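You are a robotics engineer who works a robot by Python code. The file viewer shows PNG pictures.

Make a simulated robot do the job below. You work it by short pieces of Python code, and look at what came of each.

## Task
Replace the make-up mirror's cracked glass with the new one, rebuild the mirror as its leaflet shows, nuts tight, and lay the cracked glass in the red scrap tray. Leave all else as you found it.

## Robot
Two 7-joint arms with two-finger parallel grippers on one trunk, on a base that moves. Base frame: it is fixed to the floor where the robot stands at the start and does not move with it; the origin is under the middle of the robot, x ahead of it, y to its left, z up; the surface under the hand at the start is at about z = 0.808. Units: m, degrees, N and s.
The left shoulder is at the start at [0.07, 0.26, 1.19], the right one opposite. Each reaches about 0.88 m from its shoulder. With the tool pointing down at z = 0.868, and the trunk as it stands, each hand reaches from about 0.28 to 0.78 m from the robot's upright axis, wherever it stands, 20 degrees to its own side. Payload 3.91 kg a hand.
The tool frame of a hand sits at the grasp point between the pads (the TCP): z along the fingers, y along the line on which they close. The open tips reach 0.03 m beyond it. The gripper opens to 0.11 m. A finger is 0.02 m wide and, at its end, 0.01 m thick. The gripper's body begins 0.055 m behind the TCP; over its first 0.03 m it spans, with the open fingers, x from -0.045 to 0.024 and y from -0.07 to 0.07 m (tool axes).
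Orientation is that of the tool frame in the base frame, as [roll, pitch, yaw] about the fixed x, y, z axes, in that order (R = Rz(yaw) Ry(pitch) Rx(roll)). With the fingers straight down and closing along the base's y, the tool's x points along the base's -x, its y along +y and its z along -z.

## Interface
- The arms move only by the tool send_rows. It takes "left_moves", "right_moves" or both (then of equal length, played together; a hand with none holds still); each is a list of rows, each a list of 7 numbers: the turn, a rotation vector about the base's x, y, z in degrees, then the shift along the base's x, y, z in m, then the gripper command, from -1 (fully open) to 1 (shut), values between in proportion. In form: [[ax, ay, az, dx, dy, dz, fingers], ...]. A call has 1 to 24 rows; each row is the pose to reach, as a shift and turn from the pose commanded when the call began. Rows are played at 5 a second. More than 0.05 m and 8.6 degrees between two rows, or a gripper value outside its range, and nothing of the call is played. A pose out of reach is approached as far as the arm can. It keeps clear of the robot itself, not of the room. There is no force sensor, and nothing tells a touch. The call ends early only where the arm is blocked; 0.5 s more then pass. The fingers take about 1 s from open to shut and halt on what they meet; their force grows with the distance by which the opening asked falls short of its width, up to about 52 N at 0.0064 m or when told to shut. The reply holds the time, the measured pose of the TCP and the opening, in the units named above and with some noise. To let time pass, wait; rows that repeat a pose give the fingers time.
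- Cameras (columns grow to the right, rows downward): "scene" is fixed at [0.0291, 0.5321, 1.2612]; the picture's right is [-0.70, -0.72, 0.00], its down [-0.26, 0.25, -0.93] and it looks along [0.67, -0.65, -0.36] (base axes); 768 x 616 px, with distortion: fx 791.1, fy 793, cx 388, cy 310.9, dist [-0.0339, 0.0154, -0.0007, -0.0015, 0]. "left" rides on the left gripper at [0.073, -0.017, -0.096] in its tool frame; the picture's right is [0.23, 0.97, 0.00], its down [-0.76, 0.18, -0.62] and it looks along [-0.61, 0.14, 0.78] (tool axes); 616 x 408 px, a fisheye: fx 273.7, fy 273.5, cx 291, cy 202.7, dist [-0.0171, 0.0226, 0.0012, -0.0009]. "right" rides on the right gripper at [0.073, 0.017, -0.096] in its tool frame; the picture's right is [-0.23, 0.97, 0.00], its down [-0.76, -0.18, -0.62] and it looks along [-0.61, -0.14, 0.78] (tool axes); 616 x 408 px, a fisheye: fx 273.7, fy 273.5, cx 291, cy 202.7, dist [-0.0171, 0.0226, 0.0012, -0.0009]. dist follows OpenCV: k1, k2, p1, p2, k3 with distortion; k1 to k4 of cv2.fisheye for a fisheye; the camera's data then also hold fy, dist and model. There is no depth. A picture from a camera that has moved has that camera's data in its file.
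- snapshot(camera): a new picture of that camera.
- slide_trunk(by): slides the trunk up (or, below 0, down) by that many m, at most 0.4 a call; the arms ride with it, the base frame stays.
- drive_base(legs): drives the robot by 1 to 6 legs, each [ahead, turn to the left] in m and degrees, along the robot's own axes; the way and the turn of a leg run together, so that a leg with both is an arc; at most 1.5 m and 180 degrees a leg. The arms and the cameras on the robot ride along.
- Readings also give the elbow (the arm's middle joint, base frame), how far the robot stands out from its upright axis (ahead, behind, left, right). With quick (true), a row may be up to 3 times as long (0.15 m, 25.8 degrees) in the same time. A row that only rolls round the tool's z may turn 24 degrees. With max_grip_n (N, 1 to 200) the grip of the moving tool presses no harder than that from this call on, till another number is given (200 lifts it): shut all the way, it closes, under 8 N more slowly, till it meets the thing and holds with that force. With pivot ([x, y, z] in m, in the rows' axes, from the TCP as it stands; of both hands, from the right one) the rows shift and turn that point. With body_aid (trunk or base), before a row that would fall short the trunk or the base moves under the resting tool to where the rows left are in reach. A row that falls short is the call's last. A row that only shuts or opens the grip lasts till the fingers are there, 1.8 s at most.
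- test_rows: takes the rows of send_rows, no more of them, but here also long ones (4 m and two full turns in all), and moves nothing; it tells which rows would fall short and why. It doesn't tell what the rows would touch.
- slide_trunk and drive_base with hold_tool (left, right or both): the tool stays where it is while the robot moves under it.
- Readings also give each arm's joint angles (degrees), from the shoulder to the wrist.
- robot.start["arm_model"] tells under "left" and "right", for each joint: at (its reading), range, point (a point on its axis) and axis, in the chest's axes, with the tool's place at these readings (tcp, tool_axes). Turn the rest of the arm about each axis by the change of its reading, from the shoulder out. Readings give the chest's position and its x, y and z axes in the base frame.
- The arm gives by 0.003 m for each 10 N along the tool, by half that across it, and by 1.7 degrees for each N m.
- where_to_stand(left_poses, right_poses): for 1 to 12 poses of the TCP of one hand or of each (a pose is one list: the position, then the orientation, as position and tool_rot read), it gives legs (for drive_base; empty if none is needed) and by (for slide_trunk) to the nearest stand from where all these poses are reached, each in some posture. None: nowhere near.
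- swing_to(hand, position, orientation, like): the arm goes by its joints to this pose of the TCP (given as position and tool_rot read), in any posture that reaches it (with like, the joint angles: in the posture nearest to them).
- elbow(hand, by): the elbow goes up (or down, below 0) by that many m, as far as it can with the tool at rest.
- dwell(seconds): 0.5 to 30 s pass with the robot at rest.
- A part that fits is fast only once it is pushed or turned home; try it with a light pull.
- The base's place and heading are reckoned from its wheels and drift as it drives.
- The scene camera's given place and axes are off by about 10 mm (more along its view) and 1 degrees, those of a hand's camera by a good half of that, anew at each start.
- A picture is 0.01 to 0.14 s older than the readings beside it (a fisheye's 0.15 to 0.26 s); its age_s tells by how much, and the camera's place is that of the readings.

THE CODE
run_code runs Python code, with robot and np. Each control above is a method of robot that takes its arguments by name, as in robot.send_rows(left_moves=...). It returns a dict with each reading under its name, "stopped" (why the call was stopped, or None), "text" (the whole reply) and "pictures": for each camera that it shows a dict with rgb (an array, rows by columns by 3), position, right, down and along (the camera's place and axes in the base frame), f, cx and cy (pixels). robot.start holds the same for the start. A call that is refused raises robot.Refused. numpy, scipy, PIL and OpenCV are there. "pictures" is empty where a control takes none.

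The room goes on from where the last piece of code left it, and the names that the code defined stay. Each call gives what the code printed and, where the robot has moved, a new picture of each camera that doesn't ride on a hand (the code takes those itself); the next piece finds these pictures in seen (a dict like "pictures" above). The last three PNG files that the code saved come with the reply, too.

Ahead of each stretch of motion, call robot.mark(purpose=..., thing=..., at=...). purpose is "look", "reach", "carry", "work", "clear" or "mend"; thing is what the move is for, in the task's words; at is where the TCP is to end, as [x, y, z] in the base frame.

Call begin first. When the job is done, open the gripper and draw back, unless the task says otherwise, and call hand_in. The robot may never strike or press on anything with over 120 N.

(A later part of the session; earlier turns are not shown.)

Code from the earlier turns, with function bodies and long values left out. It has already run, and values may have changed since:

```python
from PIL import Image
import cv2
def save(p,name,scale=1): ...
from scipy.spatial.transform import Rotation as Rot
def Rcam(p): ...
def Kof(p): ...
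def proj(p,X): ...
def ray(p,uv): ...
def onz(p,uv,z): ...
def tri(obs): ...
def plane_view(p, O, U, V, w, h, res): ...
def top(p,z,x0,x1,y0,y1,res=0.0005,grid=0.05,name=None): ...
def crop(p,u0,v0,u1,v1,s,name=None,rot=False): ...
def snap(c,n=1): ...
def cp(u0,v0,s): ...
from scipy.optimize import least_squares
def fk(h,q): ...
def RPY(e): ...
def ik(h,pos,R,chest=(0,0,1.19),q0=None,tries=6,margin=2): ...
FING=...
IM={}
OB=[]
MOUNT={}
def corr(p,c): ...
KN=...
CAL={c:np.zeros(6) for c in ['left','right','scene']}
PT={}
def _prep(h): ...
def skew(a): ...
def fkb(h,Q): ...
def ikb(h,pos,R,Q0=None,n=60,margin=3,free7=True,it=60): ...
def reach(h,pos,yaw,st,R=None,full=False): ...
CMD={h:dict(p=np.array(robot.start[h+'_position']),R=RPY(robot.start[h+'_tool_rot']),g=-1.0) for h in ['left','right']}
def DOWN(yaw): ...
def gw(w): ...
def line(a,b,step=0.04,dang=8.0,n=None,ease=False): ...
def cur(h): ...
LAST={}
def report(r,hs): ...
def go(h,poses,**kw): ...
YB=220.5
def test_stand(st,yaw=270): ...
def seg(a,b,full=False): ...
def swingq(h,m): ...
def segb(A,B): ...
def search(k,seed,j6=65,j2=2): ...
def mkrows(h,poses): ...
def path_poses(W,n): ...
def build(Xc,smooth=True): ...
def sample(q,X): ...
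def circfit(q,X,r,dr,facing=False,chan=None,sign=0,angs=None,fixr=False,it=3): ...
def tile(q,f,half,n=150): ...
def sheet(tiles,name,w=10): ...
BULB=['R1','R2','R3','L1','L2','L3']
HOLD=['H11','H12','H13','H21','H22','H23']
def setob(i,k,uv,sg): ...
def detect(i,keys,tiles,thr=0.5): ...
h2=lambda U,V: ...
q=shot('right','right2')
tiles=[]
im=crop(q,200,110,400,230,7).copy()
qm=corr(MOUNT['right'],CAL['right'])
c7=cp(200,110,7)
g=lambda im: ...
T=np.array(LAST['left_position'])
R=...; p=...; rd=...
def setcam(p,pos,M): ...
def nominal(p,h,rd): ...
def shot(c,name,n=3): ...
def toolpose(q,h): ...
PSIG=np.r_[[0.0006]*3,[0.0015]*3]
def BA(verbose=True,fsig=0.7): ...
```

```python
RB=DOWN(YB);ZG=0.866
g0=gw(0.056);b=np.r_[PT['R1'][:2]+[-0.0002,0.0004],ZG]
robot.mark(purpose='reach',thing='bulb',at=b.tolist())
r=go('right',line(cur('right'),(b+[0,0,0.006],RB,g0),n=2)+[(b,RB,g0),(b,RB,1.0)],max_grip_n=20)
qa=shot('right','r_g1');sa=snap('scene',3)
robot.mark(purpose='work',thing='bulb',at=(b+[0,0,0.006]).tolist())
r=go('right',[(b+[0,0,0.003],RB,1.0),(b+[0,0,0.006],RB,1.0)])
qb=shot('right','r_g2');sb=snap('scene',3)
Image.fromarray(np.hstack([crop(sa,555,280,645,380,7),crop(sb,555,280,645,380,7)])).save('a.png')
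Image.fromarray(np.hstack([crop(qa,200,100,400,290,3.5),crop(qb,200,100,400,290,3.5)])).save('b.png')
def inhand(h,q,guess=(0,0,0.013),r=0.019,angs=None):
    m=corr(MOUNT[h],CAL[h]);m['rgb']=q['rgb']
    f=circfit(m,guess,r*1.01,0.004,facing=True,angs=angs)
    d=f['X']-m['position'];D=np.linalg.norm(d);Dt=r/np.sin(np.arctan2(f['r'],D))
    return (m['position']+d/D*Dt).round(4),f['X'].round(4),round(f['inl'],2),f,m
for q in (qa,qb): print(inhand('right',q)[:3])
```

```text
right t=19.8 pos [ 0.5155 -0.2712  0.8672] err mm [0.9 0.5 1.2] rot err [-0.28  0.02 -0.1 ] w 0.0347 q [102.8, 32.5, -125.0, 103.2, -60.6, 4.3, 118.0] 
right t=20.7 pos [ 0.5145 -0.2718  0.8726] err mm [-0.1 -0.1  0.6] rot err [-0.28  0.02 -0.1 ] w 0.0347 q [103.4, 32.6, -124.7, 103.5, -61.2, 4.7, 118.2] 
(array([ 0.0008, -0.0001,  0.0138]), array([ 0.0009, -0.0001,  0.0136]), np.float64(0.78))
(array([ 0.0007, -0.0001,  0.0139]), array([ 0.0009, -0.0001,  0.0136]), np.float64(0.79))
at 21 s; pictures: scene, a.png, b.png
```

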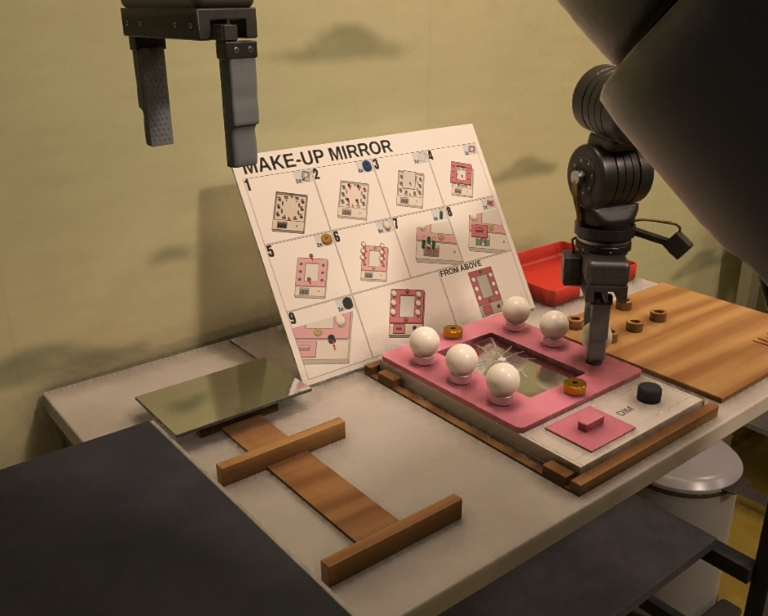

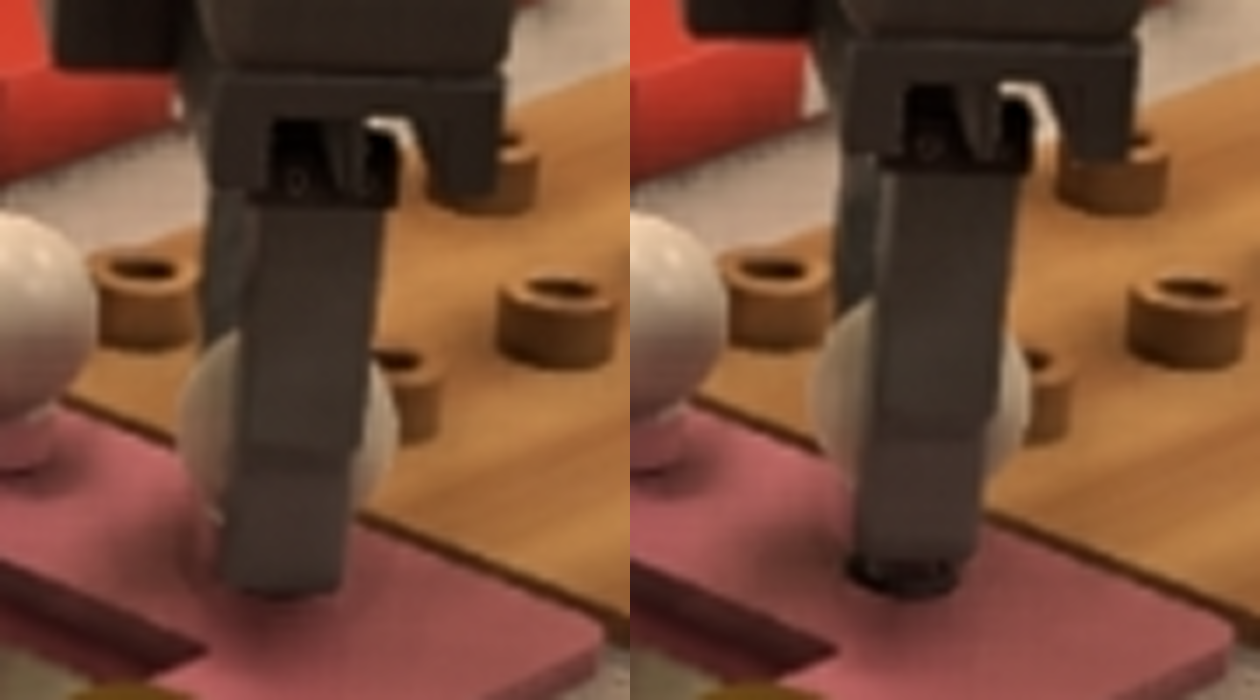

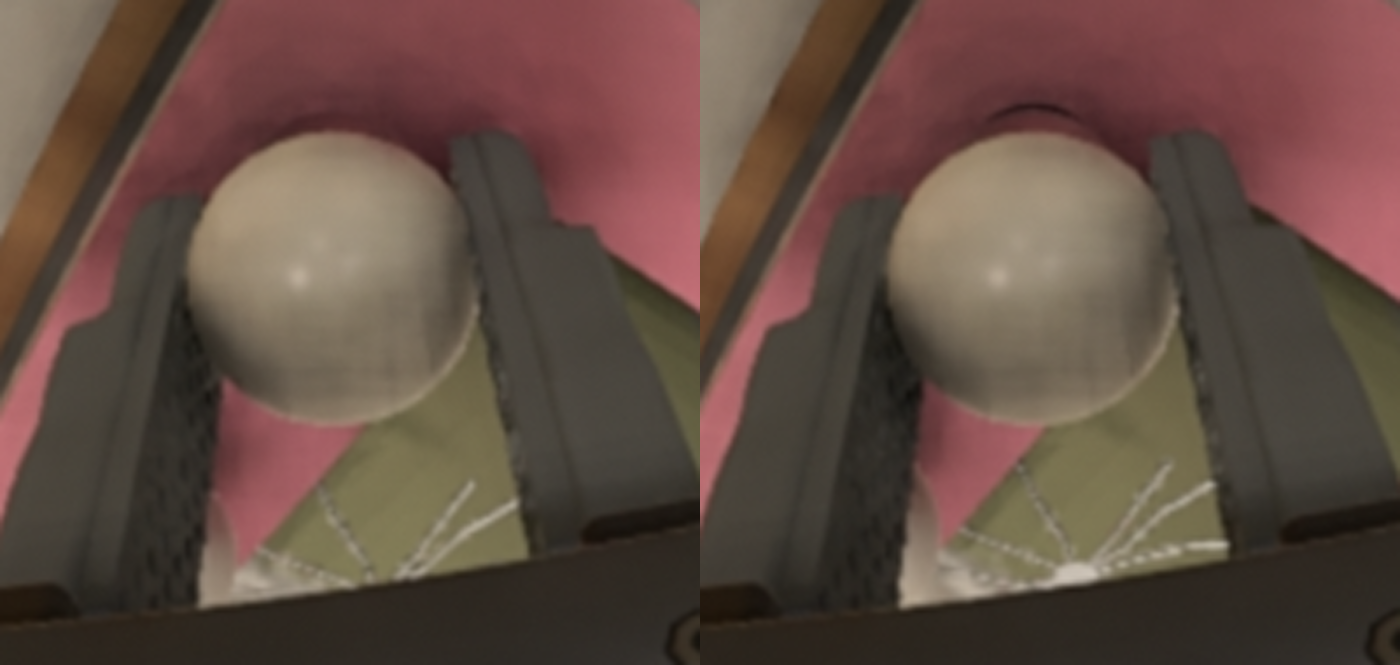

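```python
def curve(pts,g,R0,R1=None,step=0.04,rad=0.02,first=None,last=None):
    # rounded polyline, evenly sampled; g may be (g0,g1)
    pts=[np.array(p,float) for p in pts];D=[pts[0]]
    for i in range(1,len(pts)-1):
        a,b,c=pts[i-1],pts[i],pts[i+1];r1=min(rad,np.linalg.norm(b-a)*(0.999 if i==1 else .5));r2=min(rad*2,np.linalg.norm(c-b)*(0.999 if i==len(pts)-2 else .5))
        if i==len(pts)-2 and i>1: r1=min(rad*2,np.linalg.norm(b-a)*.5);r2=min(rad,np.linalg.norm(c-b)*.999)
        s=b-(b-a)/np.linalg.norm(b-a)*r1;e=b+(c-b)/np.linalg.norm(c-b)*r2
        D+=[(1-t)**2*s+2*t*(1-t)*b+t*t*e for t in np.linspace(0,1,12)]
    D.append(pts[-1]);D=np.array(D);s=np.r_[0,np.cumsum(np.linalg.norm(np.diff(D,axis=0),axis=1))];L=s[-1]
    R1=R0 if R1 is None else R1;rv=Rot.from_matrix(R1@R0.T).as_rotvec()
    n=max(2,int(np.ceil(max(L/step,np.degrees(np.linalg.norm(rv))/7.0)*1.2)))
    u=np.arange(1,n+1)/n;u=u-0.2*np.sin(2*np.pi*u)/(2*np.pi)
    ga,gb=g if isinstance(g,tuple) else (g,g)
    return [(np.array([np.interp(t*L,s,D[:,j]) for j in range(3)]),Rot.from_rotvec(rv*t).as_matrix()@R0,ga+(gb-ga)*t) for t in u]
def pnp(i,keys=None,show=None):
    h=IM[i]['cam'];ob=[(PT[k],uv,sg) for i2,k,uv,sg in OB if i2==i and k in PT]
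    X=np.array([o[0] for o in ob]);uv=np.array([o[1] for o in ob]);sg=np.array([o[2] for o in ob])
    f=lambda d:np.r_[((proj(corr(IM[i]['p'],CAL[h]+d),X)-uv)/sg[:,None]).ravel(),d/PSIG]
    r=least_squares(f,np.zeros(6),x_scale=1e-3,loss='soft_l1',f_scale=2);IM[i]['q']=corr(IM[i]['p'],CAL[h]+r.x)
    T,R=toolpose(IM[i]['q'],h);return T,R,np.sqrt(np.mean(r.fun**2))
GR={'R1':dict(cmd=b.copy(),off=np.array([0.0008,-0.0001,0.0137]))}
off=RB@GR['R1']['off']
hov=np.r_[PT['H13'][:2]-off[:2],0.893]
robot.mark(purpose='carry',thing='bulb',at=[*hov[:2],0.86])
p0=CMD['right']['p']
r=go('right',[(p0+[0,0,0.016],RB,1.0)]+curve([p0+[0,0,0.016],np.r_[p0[:2],0.915],np.r_[hov[:2],0.915],hov],1.0,RB))
q=shot('right','right3');s_=snap('scene',4);save(q,'a.png',2);crop(s_,600,230,720,350,8,'b.png')
print(inhand('right',q)[:3])
```

```text
right t=23.1 pos [ 0.5534 -0.4988  0.8939] err mm [0.5 1.  0.9] rot err [0. 0. 0.] w 0.0347 q [103.8, 49.7, -126.0, 76.9, -67.2, 14.2, 76.7] 
(array([ 0.0005, -0.0002,  0.0142]), array([ 0.0009, -0.0001,  0.0136]), np.float64(0.71))
at 23 s; pictures: scene, a.png, b.png
```

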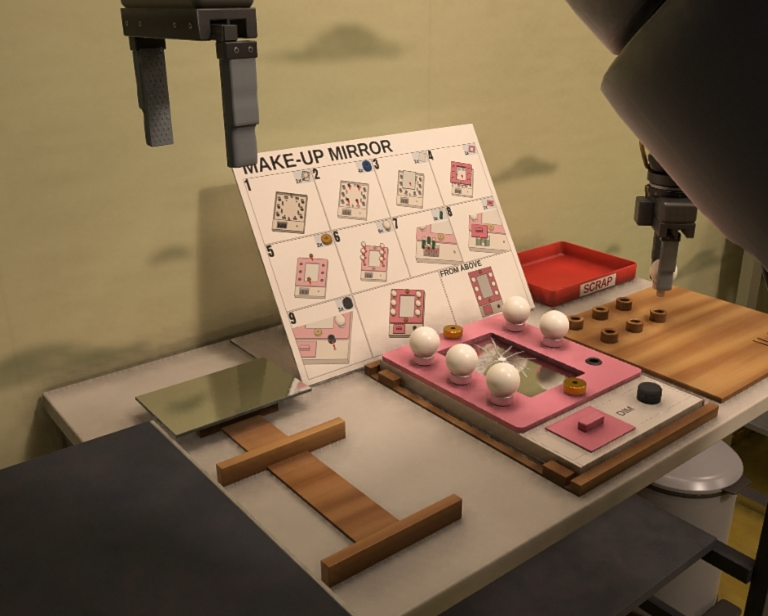

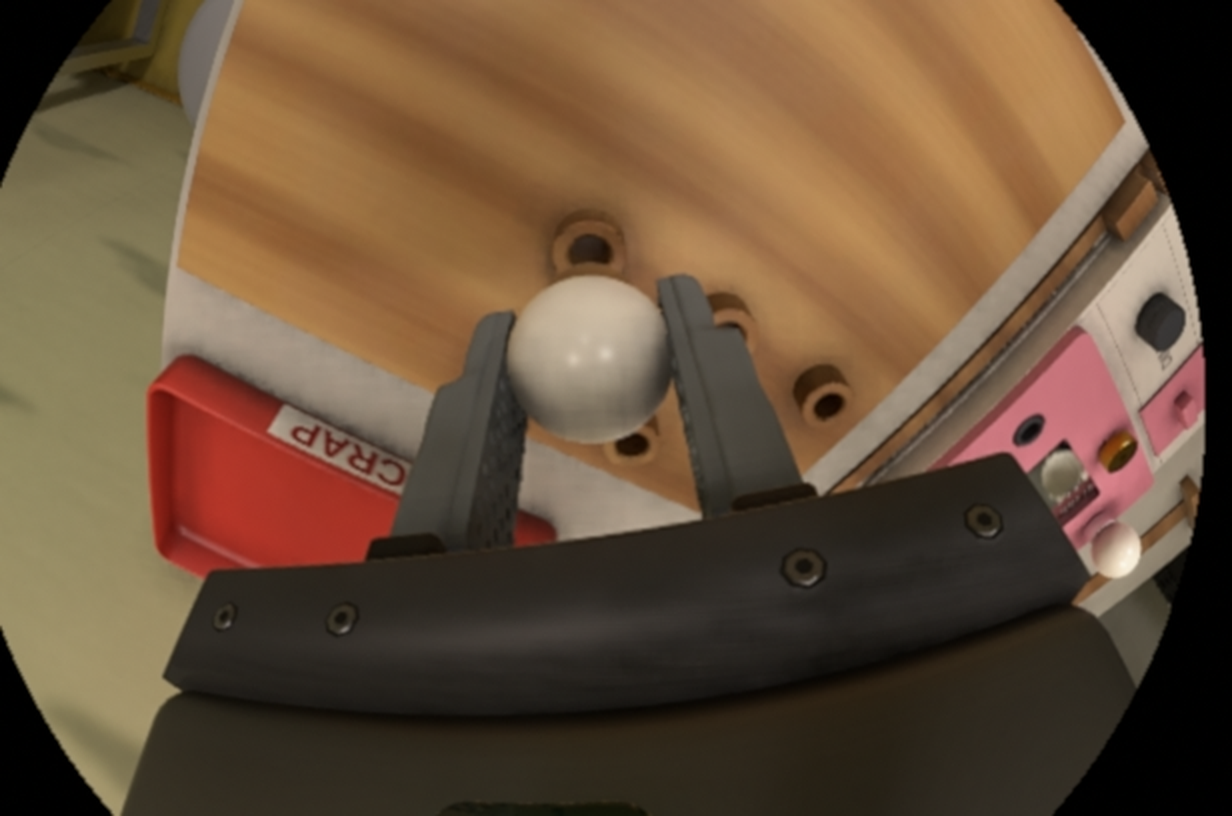

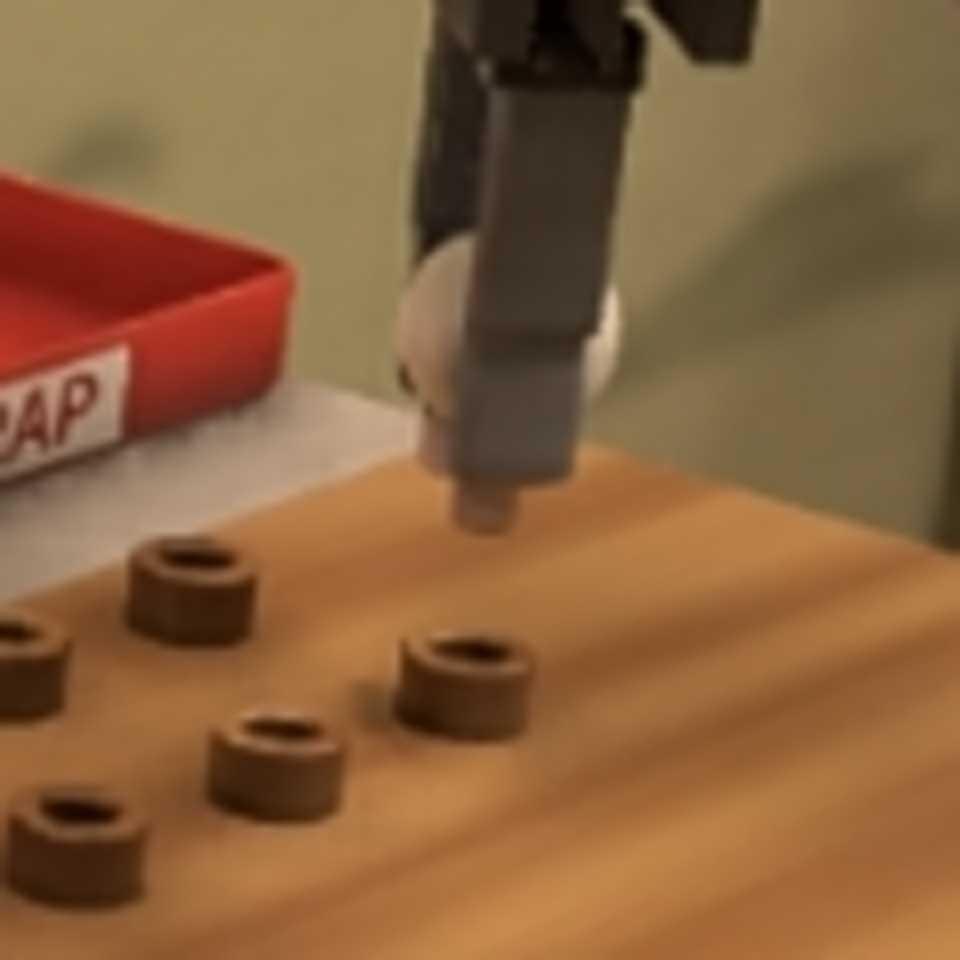

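```python
tiles=[]
for k,f in detect('right3',['H13','H11','L1'],tiles): setob('right3',k,f['uv'],0.25 if k!='L1' else 0.5)
sheet(tiles,'a.png',4)
BA(verbose=['R1','L1','L3']+HOLD)
T,R=toolpose(IM['right3']['q'],'right');B=T+R@GR['R1']['off'];print('bulb',B,'holder',PT['H13'])
qs=IM['scene0']['q'];c8=cp(600,230,8)
d=ray(qs,c8(484,521))[0];t=((B-qs['position'])[:2]@d[:2])/(d[:2]@d[:2]);print('stem tip',qs['position']+t*d, 'dia',64/8/791*t*(d@qs['along'])**2)
d=ray(qs,c8(466,690))[0];t=((PT['H13']-qs['position'])[:2]@d[:2])/(d[:2]@d[:2]);print('holder mid',qs['position']+t*d)
```

```text
rms 0.56
left [-4.9 -5.   1.2] [0.24 0.58 0.11] sd [0.4 0.4 0.5] [0.13 0.12 0.11]
right [-1.2  0.8  8.4] [-0.31  0.34 -0.06] sd [0.4 0.4 0.4] [0.15 0.13 0.09]
scene [ 3.   0.2 22.7] [0.78 1.14 0.08] sd [1.8 2.4 2. ] [0.16 0.12 0.15]
H12 [ 0.5571 -0.4419  0.8177] [0.7 0.6 1.1] 4 maxerr 0.4
H13 [ 0.5523 -0.4996  0.8178] [0.7 0.6 1. ] 5 maxerr 0.2
H21 [ 0.6214 -0.389   0.8181] [0.7 0.6 0.9] 5 maxerr 0.5
H22 [ 0.6168 -0.4468  0.8179] [0.8 0.7 1.2] 4 maxerr 0.3
H23 [ 0.6125 -0.5048  0.8174] [0.9 0.8 1.2] 4 maxerr 0.1
R1 [ 0.5149 -0.272   0.8533] [0.5 0.5 0.6] 5 maxerr 0.3
L1 [ 0.528  -0.1092  0.8536] [0.5 0.6 0.6] 5 maxerr 0.4
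L3 [ 0.6595 -0.1199  0.8534] [0.6 0.6 0.7] 5 maxerr 0.3
H11 [ 0.5617 -0.3841  0.818 ] [0.6 0.5 0.8] 5 maxerr 0.2
right [[0.1, -0.2], [-0.8, -0.3], [-0.5, -0.2], [-0.1, -0.0], [0.8, -0.2], [0.5, 0.2], [-0.5, 1.0]]
left [[0.3, 0.7], [-0.0, -0.9], [-0.4, 0.6], [0.4, -1.1]]
left0 tool [0.558  0.0547 1.0398] minus reading [ 0.6 -0.1  0.5] [ 0.   -0.04  0.01]
right0 tool [ 0.4818 -0.4097  1.0273] minus reading [ 0.8  0.9 -0.1] [ 0.06 -0.05  0.06]
left1 tool [0.5799 0.2108 1.1693] minus reading [-0.2  0.4 -0.1] [-0.04  0.04  0.01]
right1 tool [ 0.5145 -0.2726  1.0305] minus reading [-1.  -0.9  0.5] [-0.13 -0.01  0.06]
right2 tool [ 0.5147 -0.2734  0.9158] minus reading [0.6 0.1 0.5] [ 0.02 -0.03  0.04]
right3 tool [ 0.5529 -0.4992  0.8933] minus reading [-0.5 -0.4 -0.6] [-0.11  0.07  0.04]
bulb [ 0.5523592  -0.49985925  0.8796201 ] holder [ 0.55229897 -0.49963801  0.81783579]
stem tip [ 0.5530331  -0.49951997  0.84309554] dia 0.010906612054007845
holder mid [ 0.55228247 -0.4996463   0.81023208]
at 23 s; pictures: a.png
```

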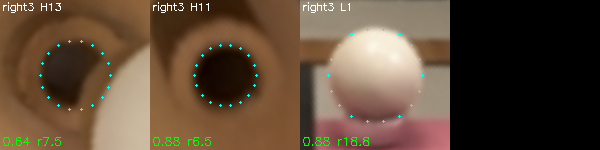

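```python
GO=gw(0.052);HP={}
def place_in_holder(k,hk,xy):
    z=PT[hk][2]+0.028+GR[k]['off'][2]+0.0003
    p0=CMD['right']['p'];e=np.r_[xy,z]
    r=go('right',[(np.r_[xy,z+0.018],RB,1.0),(np.r_[xy,z+0.009],RB,1.0),(np.r_[xy,z+0.003],RB,1.0),(e,RB,1.0),(e,RB,1.0),(e,RB,GO)])
    HP[k]=dict(h=hk,cmd=e.copy())
def to_bulb(k,xy,z,zc=0.915):
    p0=CMD['right']['p'];b=np.r_[xy,z]
    robot.mark(purpose='reach',thing='bulb',at=b.tolist())
    r=go('right',curve([p0,np.r_[p0[:2],zc],np.r_[xy,zc],b+[0,0,0.008]],GO,RB,rad=0.014)+[(b,RB,GO),(b,RB,GO),(b,RB,1.0)],max_grip_n=20)
    q=shot('right','tmp',2);o=inhand('right',q);print(k,'in hand',o[:3])
    return b,np.array([o[1][0],o[1][1],o[1][2]]),q
place_in_holder('R1','H13',CMD['right']['p'][:2]+[0,0.0001])
q=shot('right','tmp',2);print('released',inhand('right',q,guess=(0.001,0,0.014))[:3]);crop(q,200,100,400,290,3.5,'a.png')
b,o,q=to_bulb('R3',PT['R3'][:2],ZG);GR['R3']=dict(cmd=b,off=o);save(q,'b.png',2)
```

```text
right t=24.9 pos [ 0.5539 -0.5008  0.8601] err mm [ 1.  -1.1  0.3] rot err [0.08 0.06 0.  ] w 0.0519 q [98.4, 49.8, -122.5, 74.4, -66.2, 12.0, 75.2] 
released (array([0.0005, 0.0002, 0.0163]), array([0.0017, 0.0005, 0.0145]), np.float64(0.81))
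right t=28.8 pos [ 0.6481 -0.2812  0.8657] err mm [ 1.6  1.7 -0.3] rot err [-0.07  0.08  0.2 ] w 0.035 q [93.4, 20.2, -116.8, 58.0, -69.7, 16.2, 89.4] 
R3 in hand (array([ 0.0022, -0.0001,  0.0131]), array([ 0.0016, -0.0002,  0.014 ]), np.float64(0.71))
at 29 s; pictures: scene, a.png, b.png
```

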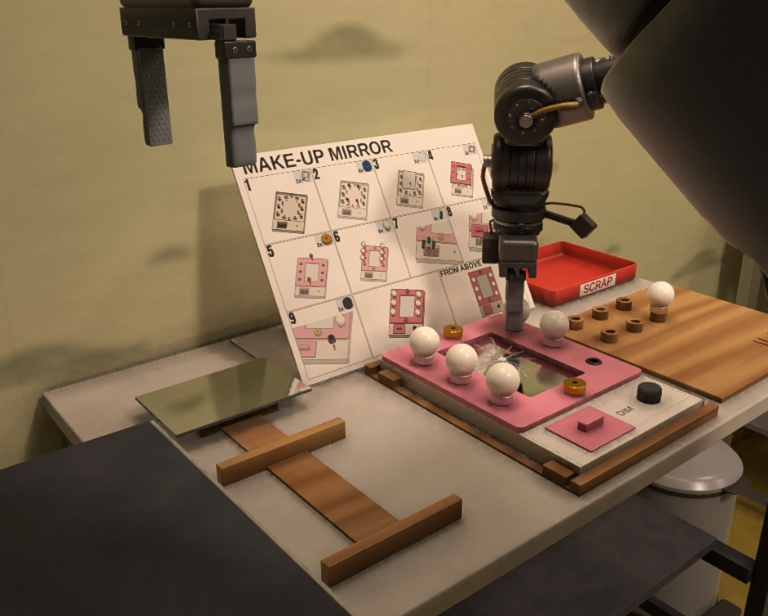

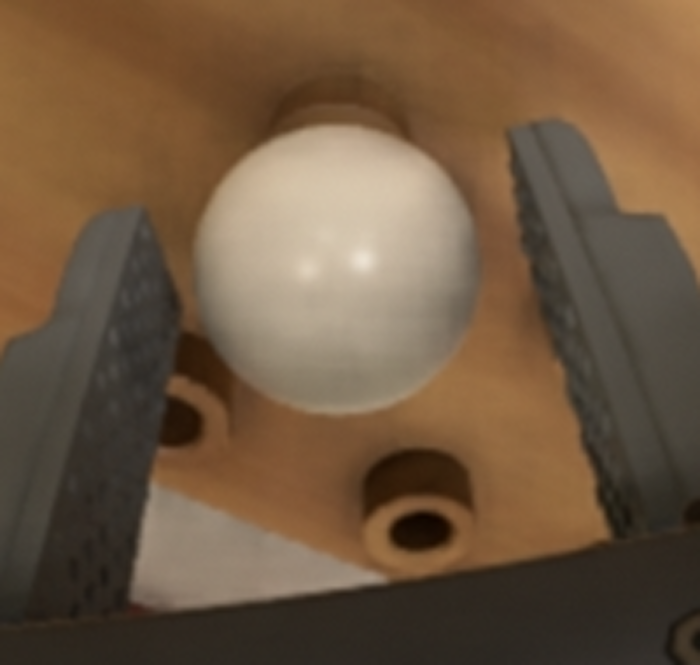

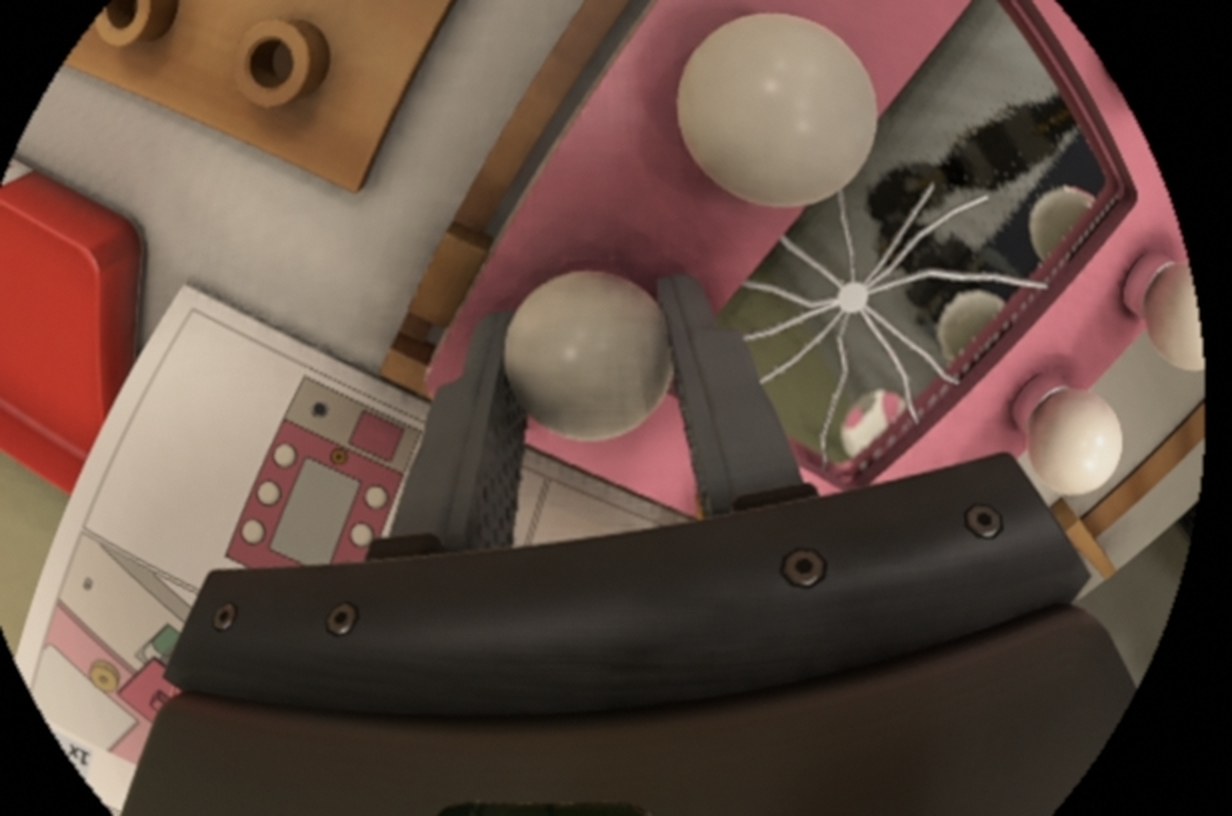

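```python
IM['right4']=IM.pop('tmp');tiles=[]
for k,f in detect('right4',['H21','R2','L3'],tiles): setob('right4',k,f['uv'],0.3 if k!='L3' else 0.5)
for k,uv in dict(crack=(853,297),lfR=(186,284),brd=(360,191)).items(): setob('right4',k,h2(*uv),0.7)
def offs(o,zt):
    # bulb centre in the tool frame: its ray cut at a blend of expected and size-based depth
    m=o[4];d=o[1]-m['position'];z=0.6*zt+0.4*o[0][2]
    return m['position']+d*(z-m['position'][2])/d[2]
GR['R3']['off']=offs(inhand('right',q),0.0127);print(GR['R3']['off'])
def holefit(q,X,r,dr,B,Rb=0.0205,**kw):
    # use only the part of the rim that the held ball does not hide
    a=np.arange(0,360,5);Pp=X+1.15*r*np.c_[np.cos(np.radians(a)),np.sin(np.radians(a)),0*a]
    d=Pp-q['position'];d/=np.linalg.norm(d,axis=1)[:,None];v=B-q['position']
    vis=np.linalg.norm(v-(d@v)[:,None]*d,axis=1)>Rb
    return circfit(q,X,r,dr,angs=a[vis],**kw),vis.mean()
def carry_to_holder(k,hk,zh=0.899,zc=0.915):
    off=RB@GR[k]['off'];hov=np.r_[PT[hk][:2]-off[:2],zh];p0=CMD['right']['p']
    robot.mark(purpose='carry',thing='bulb',at=[*hov[:2],0.86])
    go('right',[(p0+[0,0,0.005],RB,1.0),(p0+[0,0,0.018],RB,1.0)]+curve([p0+[0,0,0.018],np.r_[p0[:2],zc],np.r_[hov[:2],zc],hov],1.0,RB))
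    q=shot('right','hov'+hk,2);T,R=toolpose(q,'right')
    o=inhand('right',q);GR[k]['off']=offs(o,GR[k]['off'][2]);B=T+R@GR[k]['off']
    f,v=holefit(q,PT[hk],0.0071,0.003,B,chan=[1,1,1],sign=1)
    d=f['X']-B;print(k,hk,'off',GR[k]['off'].round(4),'hole-bulb mm',(d[:2]*1000).round(1),'vs map',((f['X']-PT[hk])*1000).round(1),'r',round(f['r']*1000,1),'inl',round(f['inl'],2),'vis',round(v,2))
    tiles.append(tile(q,f,0.016))
    if f['inl']<0.7 or np.linalg.norm(d[:2])>0.003: raise RuntimeError('check')
    setob('hov'+hk,hk,f['uv'],0.4)
    return hov[:2]+0.8*d[:2]
xy=carry_to_holder('R3','H23');place_in_holder('R3','H23',xy)
q=shot('right','tmp',2);print('released',inhand('right',q,guess=(0.001,0,0.014))[:3])
b,o,q=to_bulb('R2',PT['R2'][:2],ZG);GR['R2']=dict(cmd=b,off=offs(inhand('right',q),0.0127));save(q,'b.png',2)
sheet(tiles,'a.png',4)
```

```text
[ 2.32361539e-03 -4.01385814e-05  1.28600000e-02]
right t=31.4 pos [ 0.615  -0.5023  0.9012] err mm [0.8 1.  2.2] rot err [-0.08 -0.07  0.2 ] w 0.035 q [99.2, 38.8, -125.8, 53.5, -69.4, 23.2, 66.1] 
R3 H23 off [ 0.0022 -0.0001  0.013 ] hole-bulb mm [-0.1  1.2] vs map [0.6 2.4 0. ] r 7.1 inl 0.6 vis 1.0
Traceback (most recent call last):
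  File "code36", line 28, in <module>
    xy=carry_to_holder('R3','H23');place_in_holder('R3','H23',xy)
  File "code36", line 25, in carry_to_holder
    if f['inl']<0.7 or np.linalg.norm(d[:2])>0.003: raise RuntimeError('check')
                                                    ^^^^^^^^^^^^^^^^^^^^^^^^^^^
RuntimeError: check
at 31 s; pictures: scene
```

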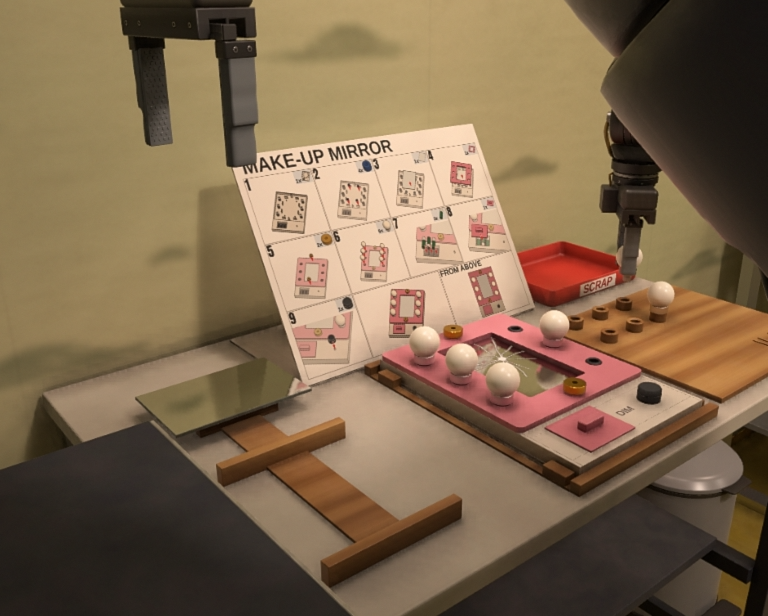

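```python
q=IM['hovH23']['q'];save(q,'a.png',2)
f=circfit(q,PT['H23'],0.0071,0.003,chan=[1,1,1],sign=1)
Image.fromarray(tile(q,f,0.016,700)).save('b.png')
```

```text
at 31 s; pictures: a.png, b.png
```

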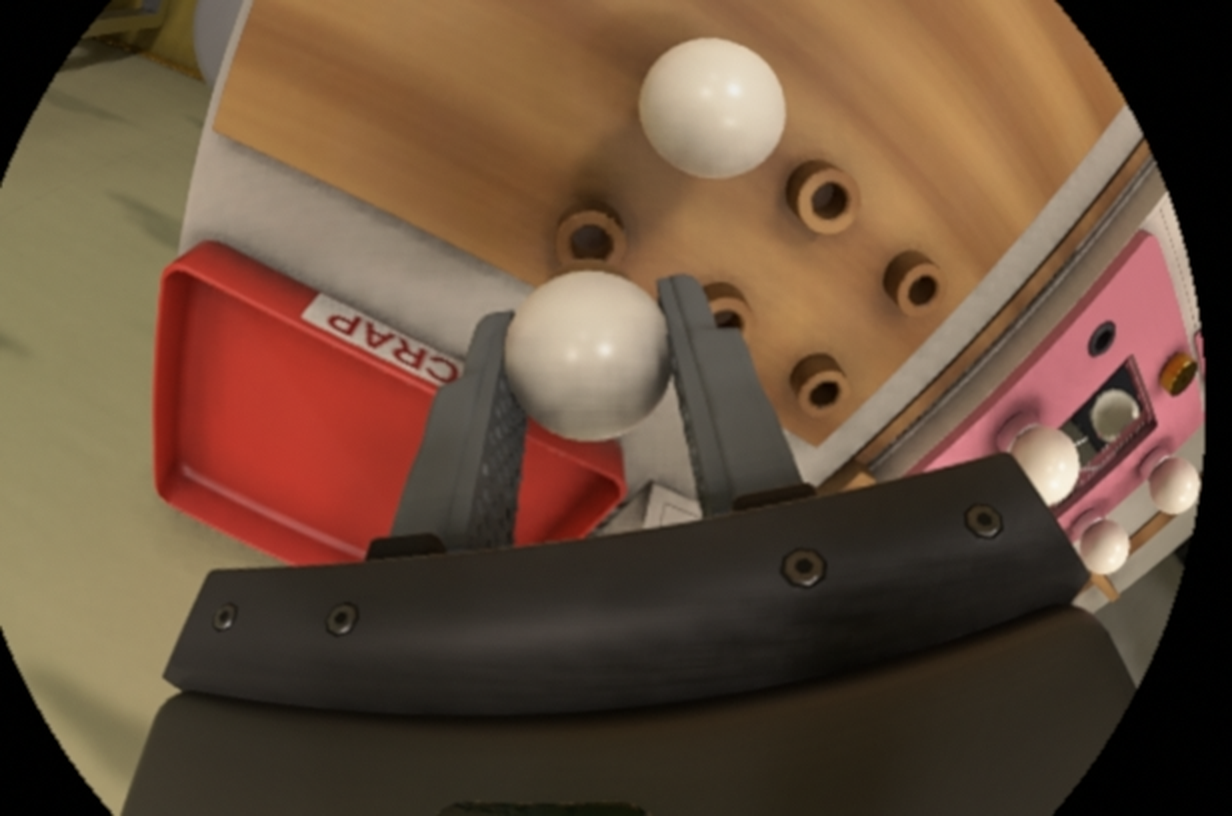

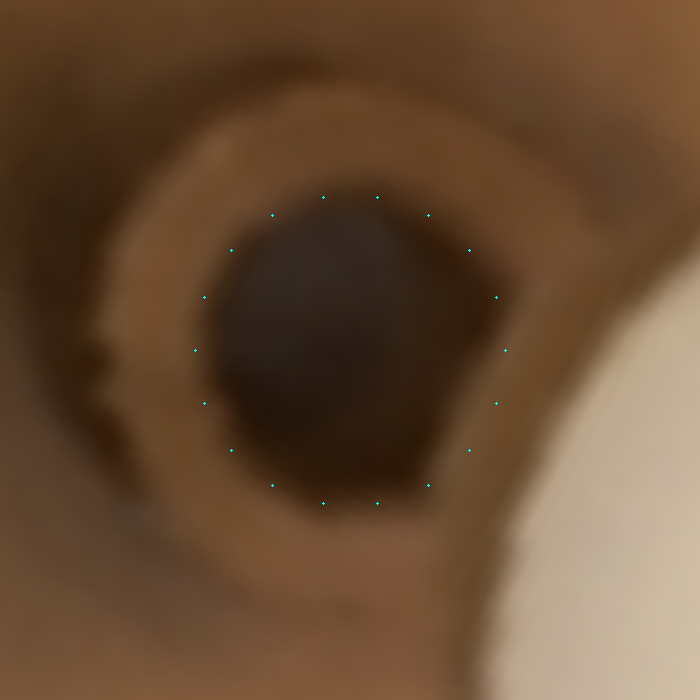

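```python
def hover_fix(k,hk,others):
    name='hov'+hk;q=IM[name]['q'];T,R=toolpose(q,'right');B=T+R@GR[k]['off']
    f,v=holefit(q,PT[hk],0.0072,0.003,B,Rb=0.0245,chan=[1,1,1],sign=1,fixr=True);tiles.append(tile(q,f,0.016))
    if f['inl']<0.7: raise RuntimeError('weak fit %.2f'%f['inl'])
    setob(name,hk,f['uv'],0.3)
    for k2,f2 in detect(name,others,tiles):
        if f2['inl']>0.85 and 0.006<f2['r']<0.0076 and np.linalg.norm(f2['X']-PT[k2])<0.004: setob(name,k2,f2['uv'],0.35)
    T,R,e=pnp(name);B=T+R@GR[k]['off'];H=onz(IM[name]['q'],f['uv'],PT[hk][2])[0];d=(H-B)[:2]
    print(k,hk,'tool-cmd',((T-CMD['right']['p'])*1000).round(1),'hole-bulb mm',(d*1000).round(1),'inl %.2f vis %.2f rms %.2f'%(f['inl'],v,e))
    if np.linalg.norm(d)>0.003: raise RuntimeError('check')
    return CMD['right']['p'][:2]+0.8*d
def carry_to_holder(k,hk,others,zh=0.901,zc=0.915):
    off=RB@GR[k]['off'];hov=np.r_[PT[hk][:2]-off[:2],zh];p0=CMD['right']['p']
    robot.mark(purpose='carry',thing='bulb',at=[*hov[:2],0.86])
    go('right',[(p0+[0,0,0.005],RB,1.0),(p0+[0,0,0.018],RB,1.0)]+curve([p0+[0,0,0.018],np.r_[p0[:2],zc],np.r_[hov[:2],zc],hov],1.0,RB))
    q=shot('right','hov'+hk,2);GR[k]['off']=offs(inhand('right',q),GR[k]['off'][2])
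    return hover_fix(k,hk,others)
tiles=[]
xy=hover_fix('R3','H23',['H12','H11','H21']);place_in_holder('R3','H23',xy)
q=shot('right','tmp',2);print('released',inhand('right',q,guess=(0.001,0,0.014))[:3])
b,o,q=to_bulb('R2',PT['R2'][:2],ZG);GR['R2']=dict(cmd=b,off=offs(inhand('right',q),0.0127));save(q,'b.png',2)
sheet(tiles,'a.png',4)
```

```text
Traceback (most recent call last):
  File "code38", line 20, in <module>
    xy=hover_fix('R3','H23',['H12','H11','H21']);place_in_holder('R3','H23',xy)
  File "code38", line 5, in hover_fix
    if f['inl']<0.7: raise RuntimeError('weak fit %.2f'%f['inl'])
                     ^^^^^^^^^^^^^^^^^^^^^^^^^^^^^^^^^^^^^^^^^^^^
RuntimeError: weak fit 0.67
at 31 s; pictures: none, as the robot has not moved
```

```python
q=IM['hovH23']['q'];T,R=toolpose(q,'right');B=T+R@GR['R3']['off'];tiles=[]
for Rb_,r0,fx in [(0.0245,0.0072,True),(0.026,0.0074,True),(0.026,0.0074,False),(0.027,0.0075,True)]:
    f,v=holefit(q,PT['H23'],r0,0.003,B,Rb=Rb_,chan=[1,1,1],sign=1,fixr=fx);print(Rb_,r0,fx,f['X'].round(4),round(f['r'],4),f['inl'].round(2),v.round(2));tiles.append(tile(q,f,0.016,380))
sheet(tiles,'a.png',4)
```

```text
0.0245 0.0072 True [ 0.6131 -0.5023  0.8174] 0.0072 0.67 0.62
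0.026 0.0074 True [ 0.6135 -0.5025  0.8174] 0.0074 0.82 0.54
0.026 0.0074 False [ 0.6136 -0.5024  0.8174] 0.0076 0.79 0.54
0.027 0.0075 True [ 0.6136 -0.5025  0.8174] 0.0075 0.85 0.47
at 31 s; pictures: a.png
```

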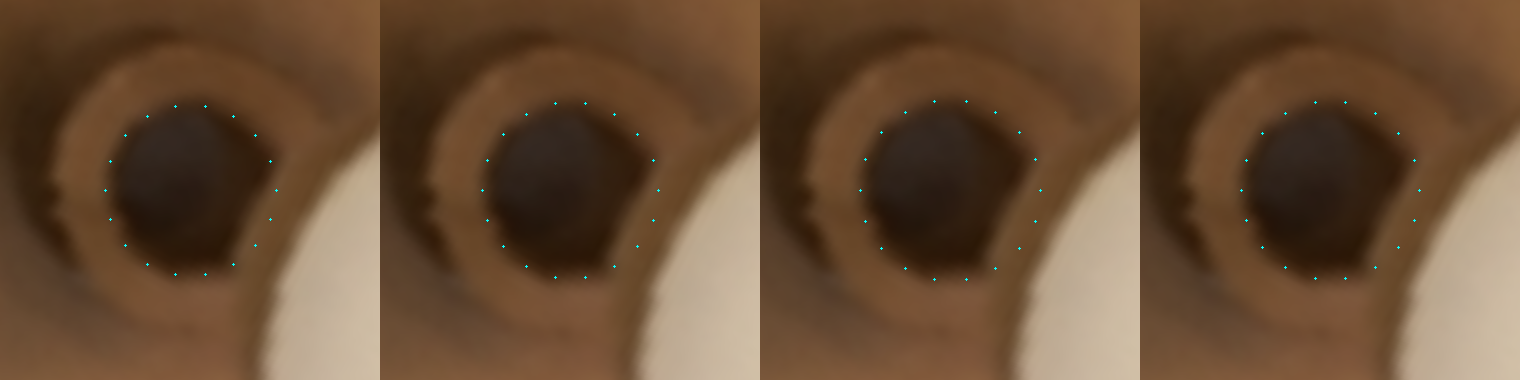

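```python
def hover_fix(k,hk,others):
    name='hov'+hk;q=IM[name]['q'];T,R=toolpose(q,'right');B=T+R@GR[k]['off']
    f,v=holefit(q,PT[hk],0.0073,0.003,B,Rb=0.026,chan=[1,1,1],sign=1,fixr=True);tiles.append(tile(q,f,0.016))
    if f['inl']<0.6: raise RuntimeError('weak fit %.2f'%f['inl'])
    setob(name,hk,f['uv'],0.4)
    for k2,f2 in detect(name,others,tiles):
        if f2['inl']>0.85 and 0.006<f2['r']<0.0078 and np.linalg.norm(f2['X']-PT[k2])<0.004: setob(name,k2,f2['uv'],0.35)
    T,R,e=pnp(name);B=T+R@GR[k]['off'];H=onz(IM[name]['q'],f['uv'],PT[hk][2])[0];d=(H-B)[:2]
    print(k,hk,'tool-cmd',((T-CMD['right']['p'])*1000).round(1),'hole-bulb mm',(d*1000).round(1),'inl %.2f vis %.2f rms %.2f'%(f['inl'],v,e))
    if np.linalg.norm(d)>0.0035: raise RuntimeError('check')
    return CMD['right']['p'][:2]+0.8*d
tiles=[]
xy=hover_fix('R3','H23',['H12','H11','H21']);place_in_holder('R3','H23',xy)
q=shot('right','tmp',2);print('released',inhand('right',q,guess=(0.001,0,0.014))[:3])
b,o,q=to_bulb('R2',PT['R2'][:2],ZG);GR['R2']=dict(cmd=b,off=offs(inhand('right',q),0.0127));save(q,'b.png',2)
sheet(tiles,'a.png',4)
```

```text
R3 H23 tool-cmd [ 0.  -0.6  1.1] hole-bulb mm [0.  0.8] inl 0.72 vis 0.54 rms 0.96
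right t=33.1 pos [ 0.6143 -0.5041  0.8594] err mm [ 0.1 -1.4  0.7] rot err [0.01 0.14 0.1 ] w 0.0517 q [94.1, 37.8, -125.1, 50.4, -65.9, 22.7, 66.0] 
released (array([0.0024, 0.0001, 0.015 ]), array([0.0024, 0.0001, 0.0149]), np.float64(0.75))
right t=37.3 pos [ 0.5799 -0.2766  0.867 ] err mm [-0.7  0.9  1. ] rot err [-0.12  0.29  0.1 ] w 0.0353 q [97.9, 28.7, -119.2, 84.1, -65.6, 9.6, 105.1] 
R2 in hand (array([ 0.0005, -0.0001,  0.0138]), array([ 0.0007, -0.0001,  0.0134]), np.float64(0.65))
at 37 s; pictures: scene, b.png, a.png
```

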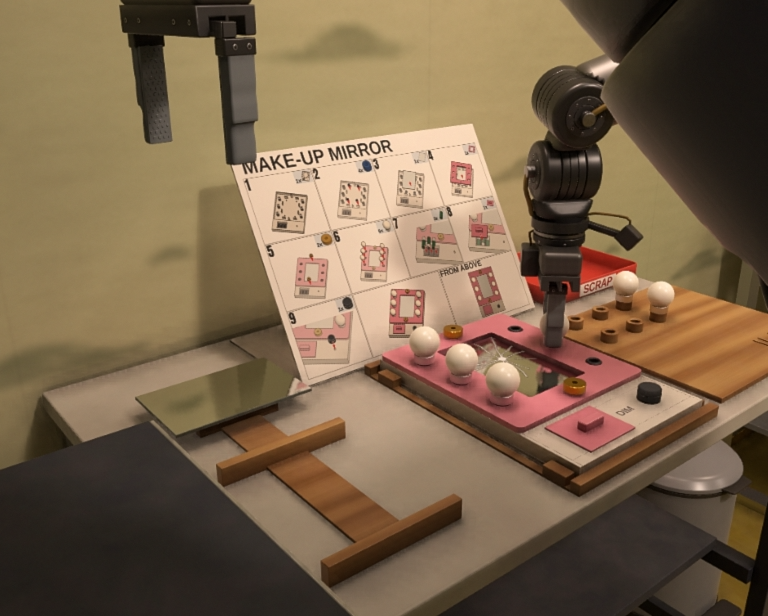

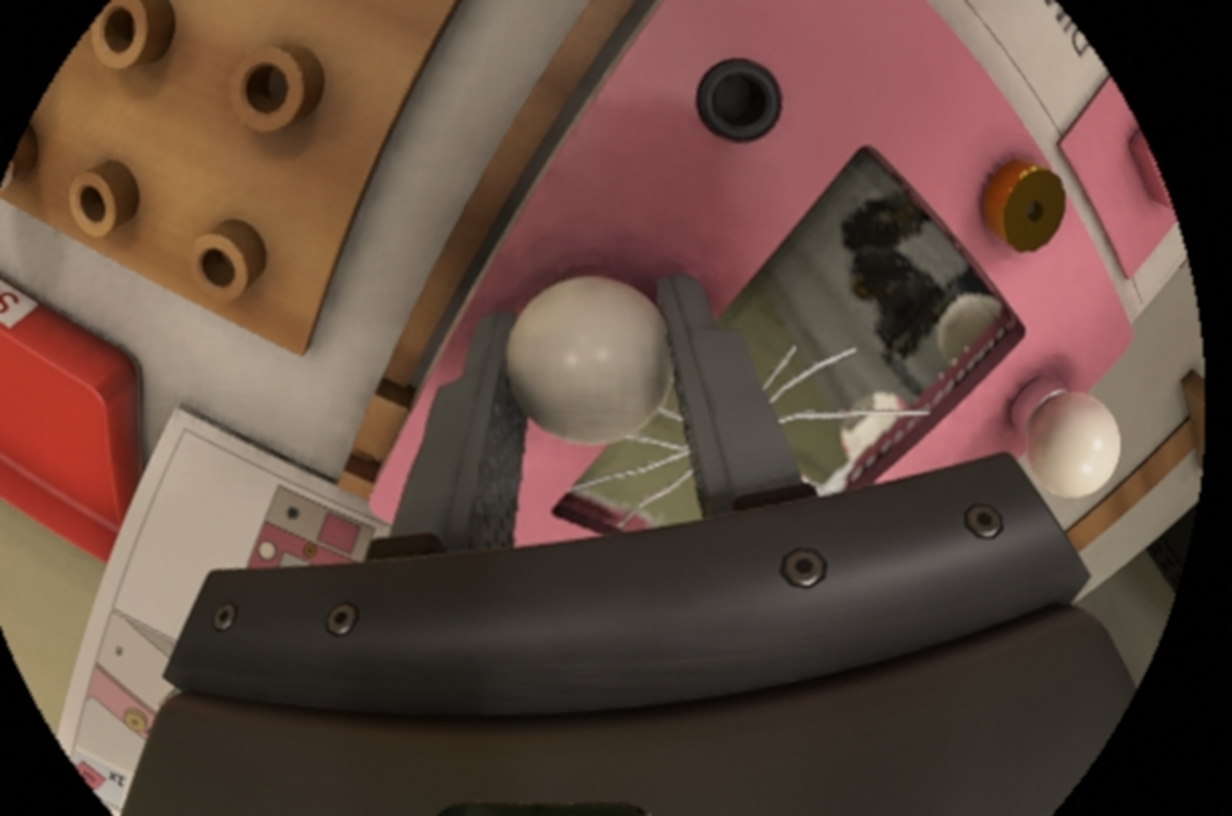

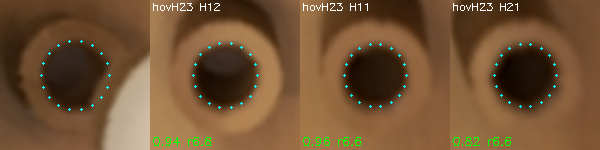

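```python
IM['gR2']=IM.pop('tmp');tiles=[]
def cycle(k,hk,others,nxt):
    xy=carry_to_holder(k,hk,others);place_in_holder(k,hk,xy)
    q=shot('right','rel'+hk,2);o=inhand('right',q,guess=(0.001,0,0.014));print('released',o[:3])
    if abs(o[1][2]-0.0145)>0.002 or abs(o[1][1])>0.003: raise RuntimeError('release check')
    if nxt:
        b,o,q=to_bulb(nxt,PT[nxt][:2],ZG);GR[nxt]=dict(cmd=b,off=offs(inhand('right',q),0.0127));IM['g'+nxt]=IM.pop('tmp')
        if np.abs(GR[nxt]['off'][:2]).max()>0.004 or not 0.033<LAST['right_gripper_width']<0.038: raise RuntimeError('grip check')
cycle('R2','H12',['H11','H21'],'L3')
cycle('L3','H22',['H11'],'L2')
sheet(tiles,'a.png',8);save(IM['gL2']['q'],'b.png',2);save(IM['gL3']['q'],'c.png',2)
```

```text
right t=39.5 pos [ 0.5566 -0.4433  0.9003] err mm [-1.1 -2.  -0.7] rot err [-0.  -0.  -0.1] w 0.0353 q [103.9, 46.6, -122.8, 83.1, -68.6, 12.1, 85.4] 
R2 H12 tool-cmd [-0.3 -2.1 -0.3] hole-bulb mm [-0.   2.1] inl 0.88 vis 0.46 rms 0.47
right t=41.0 pos [ 0.5577 -0.4394  0.8592] err mm [-0.   0.3 -0. ] rot err [ 0.01  0.14 -0.1 ] w 0.0521 q [98.5, 45.7, -122.5, 80.7, -64.9, 10.0, 85.0] 
released (array([ 0.0015, -0.0001,  0.0152]), array([ 0.0019, -0.    ,  0.0146]), np.float64(0.81))
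right t=45.8 pos [ 0.6605 -0.1198  0.8659] err mm [ 1.   0.1 -0.1] rot err [-0.12  0.29 -0.1 ] w 0.0349 q [91.5, -2.2, -120.7, 41.9, -69.7, 23.6, 97.3] 
L3 in hand (array([ 0.0006, -0.0001,  0.0125]), array([ 0.0002, -0.0002,  0.0131]), np.float64(0.72))
right t=49.0 pos [ 0.6168 -0.4479  0.8998] err mm [-0.3 -1.5 -1.2] rot err [-0.13  0.15 -0.1 ] w 0.035 q [99.1, 37.2, -122.1, 61.3, -69.8, 18.8, 74.9] 
L3 H22 tool-cmd [ 0.5 -1.5 -0.8] hole-bulb mm [-0.6  1.7] inl 0.74 vis 0.49 rms 0.24
right t=50.4 pos [ 0.6171 -0.4461  0.8601] err mm [ 0.5 -1.1  1. ] rot err [-0.13  0.15 -0.1 ] w 0.052 q [94.2, 36.4, -121.5, 59.1, -66.3, 17.3, 74.8] 
released (array([-0.0011, -0.0016,  0.0164]), array([ 0.0007, -0.0012,  0.0136]), np.float64(0.76))
right t=55.0 pos [ 0.5929 -0.1146  0.8673] err mm [-0.9 -0.   1.3] rot err [-0.22 -0.05  0.  ] w 0.035 q [94.1, 8.0, -114.4, 72.5, -68.5, 10.8, 115.2] 
L2 in hand (array([-0.0009, -0.0002,  0.0154]), array([0.0005, 0.    , 0.0133]), np.float64(0.64))
at 55 s; pictures: scene, a.png, b.png, c.png
```

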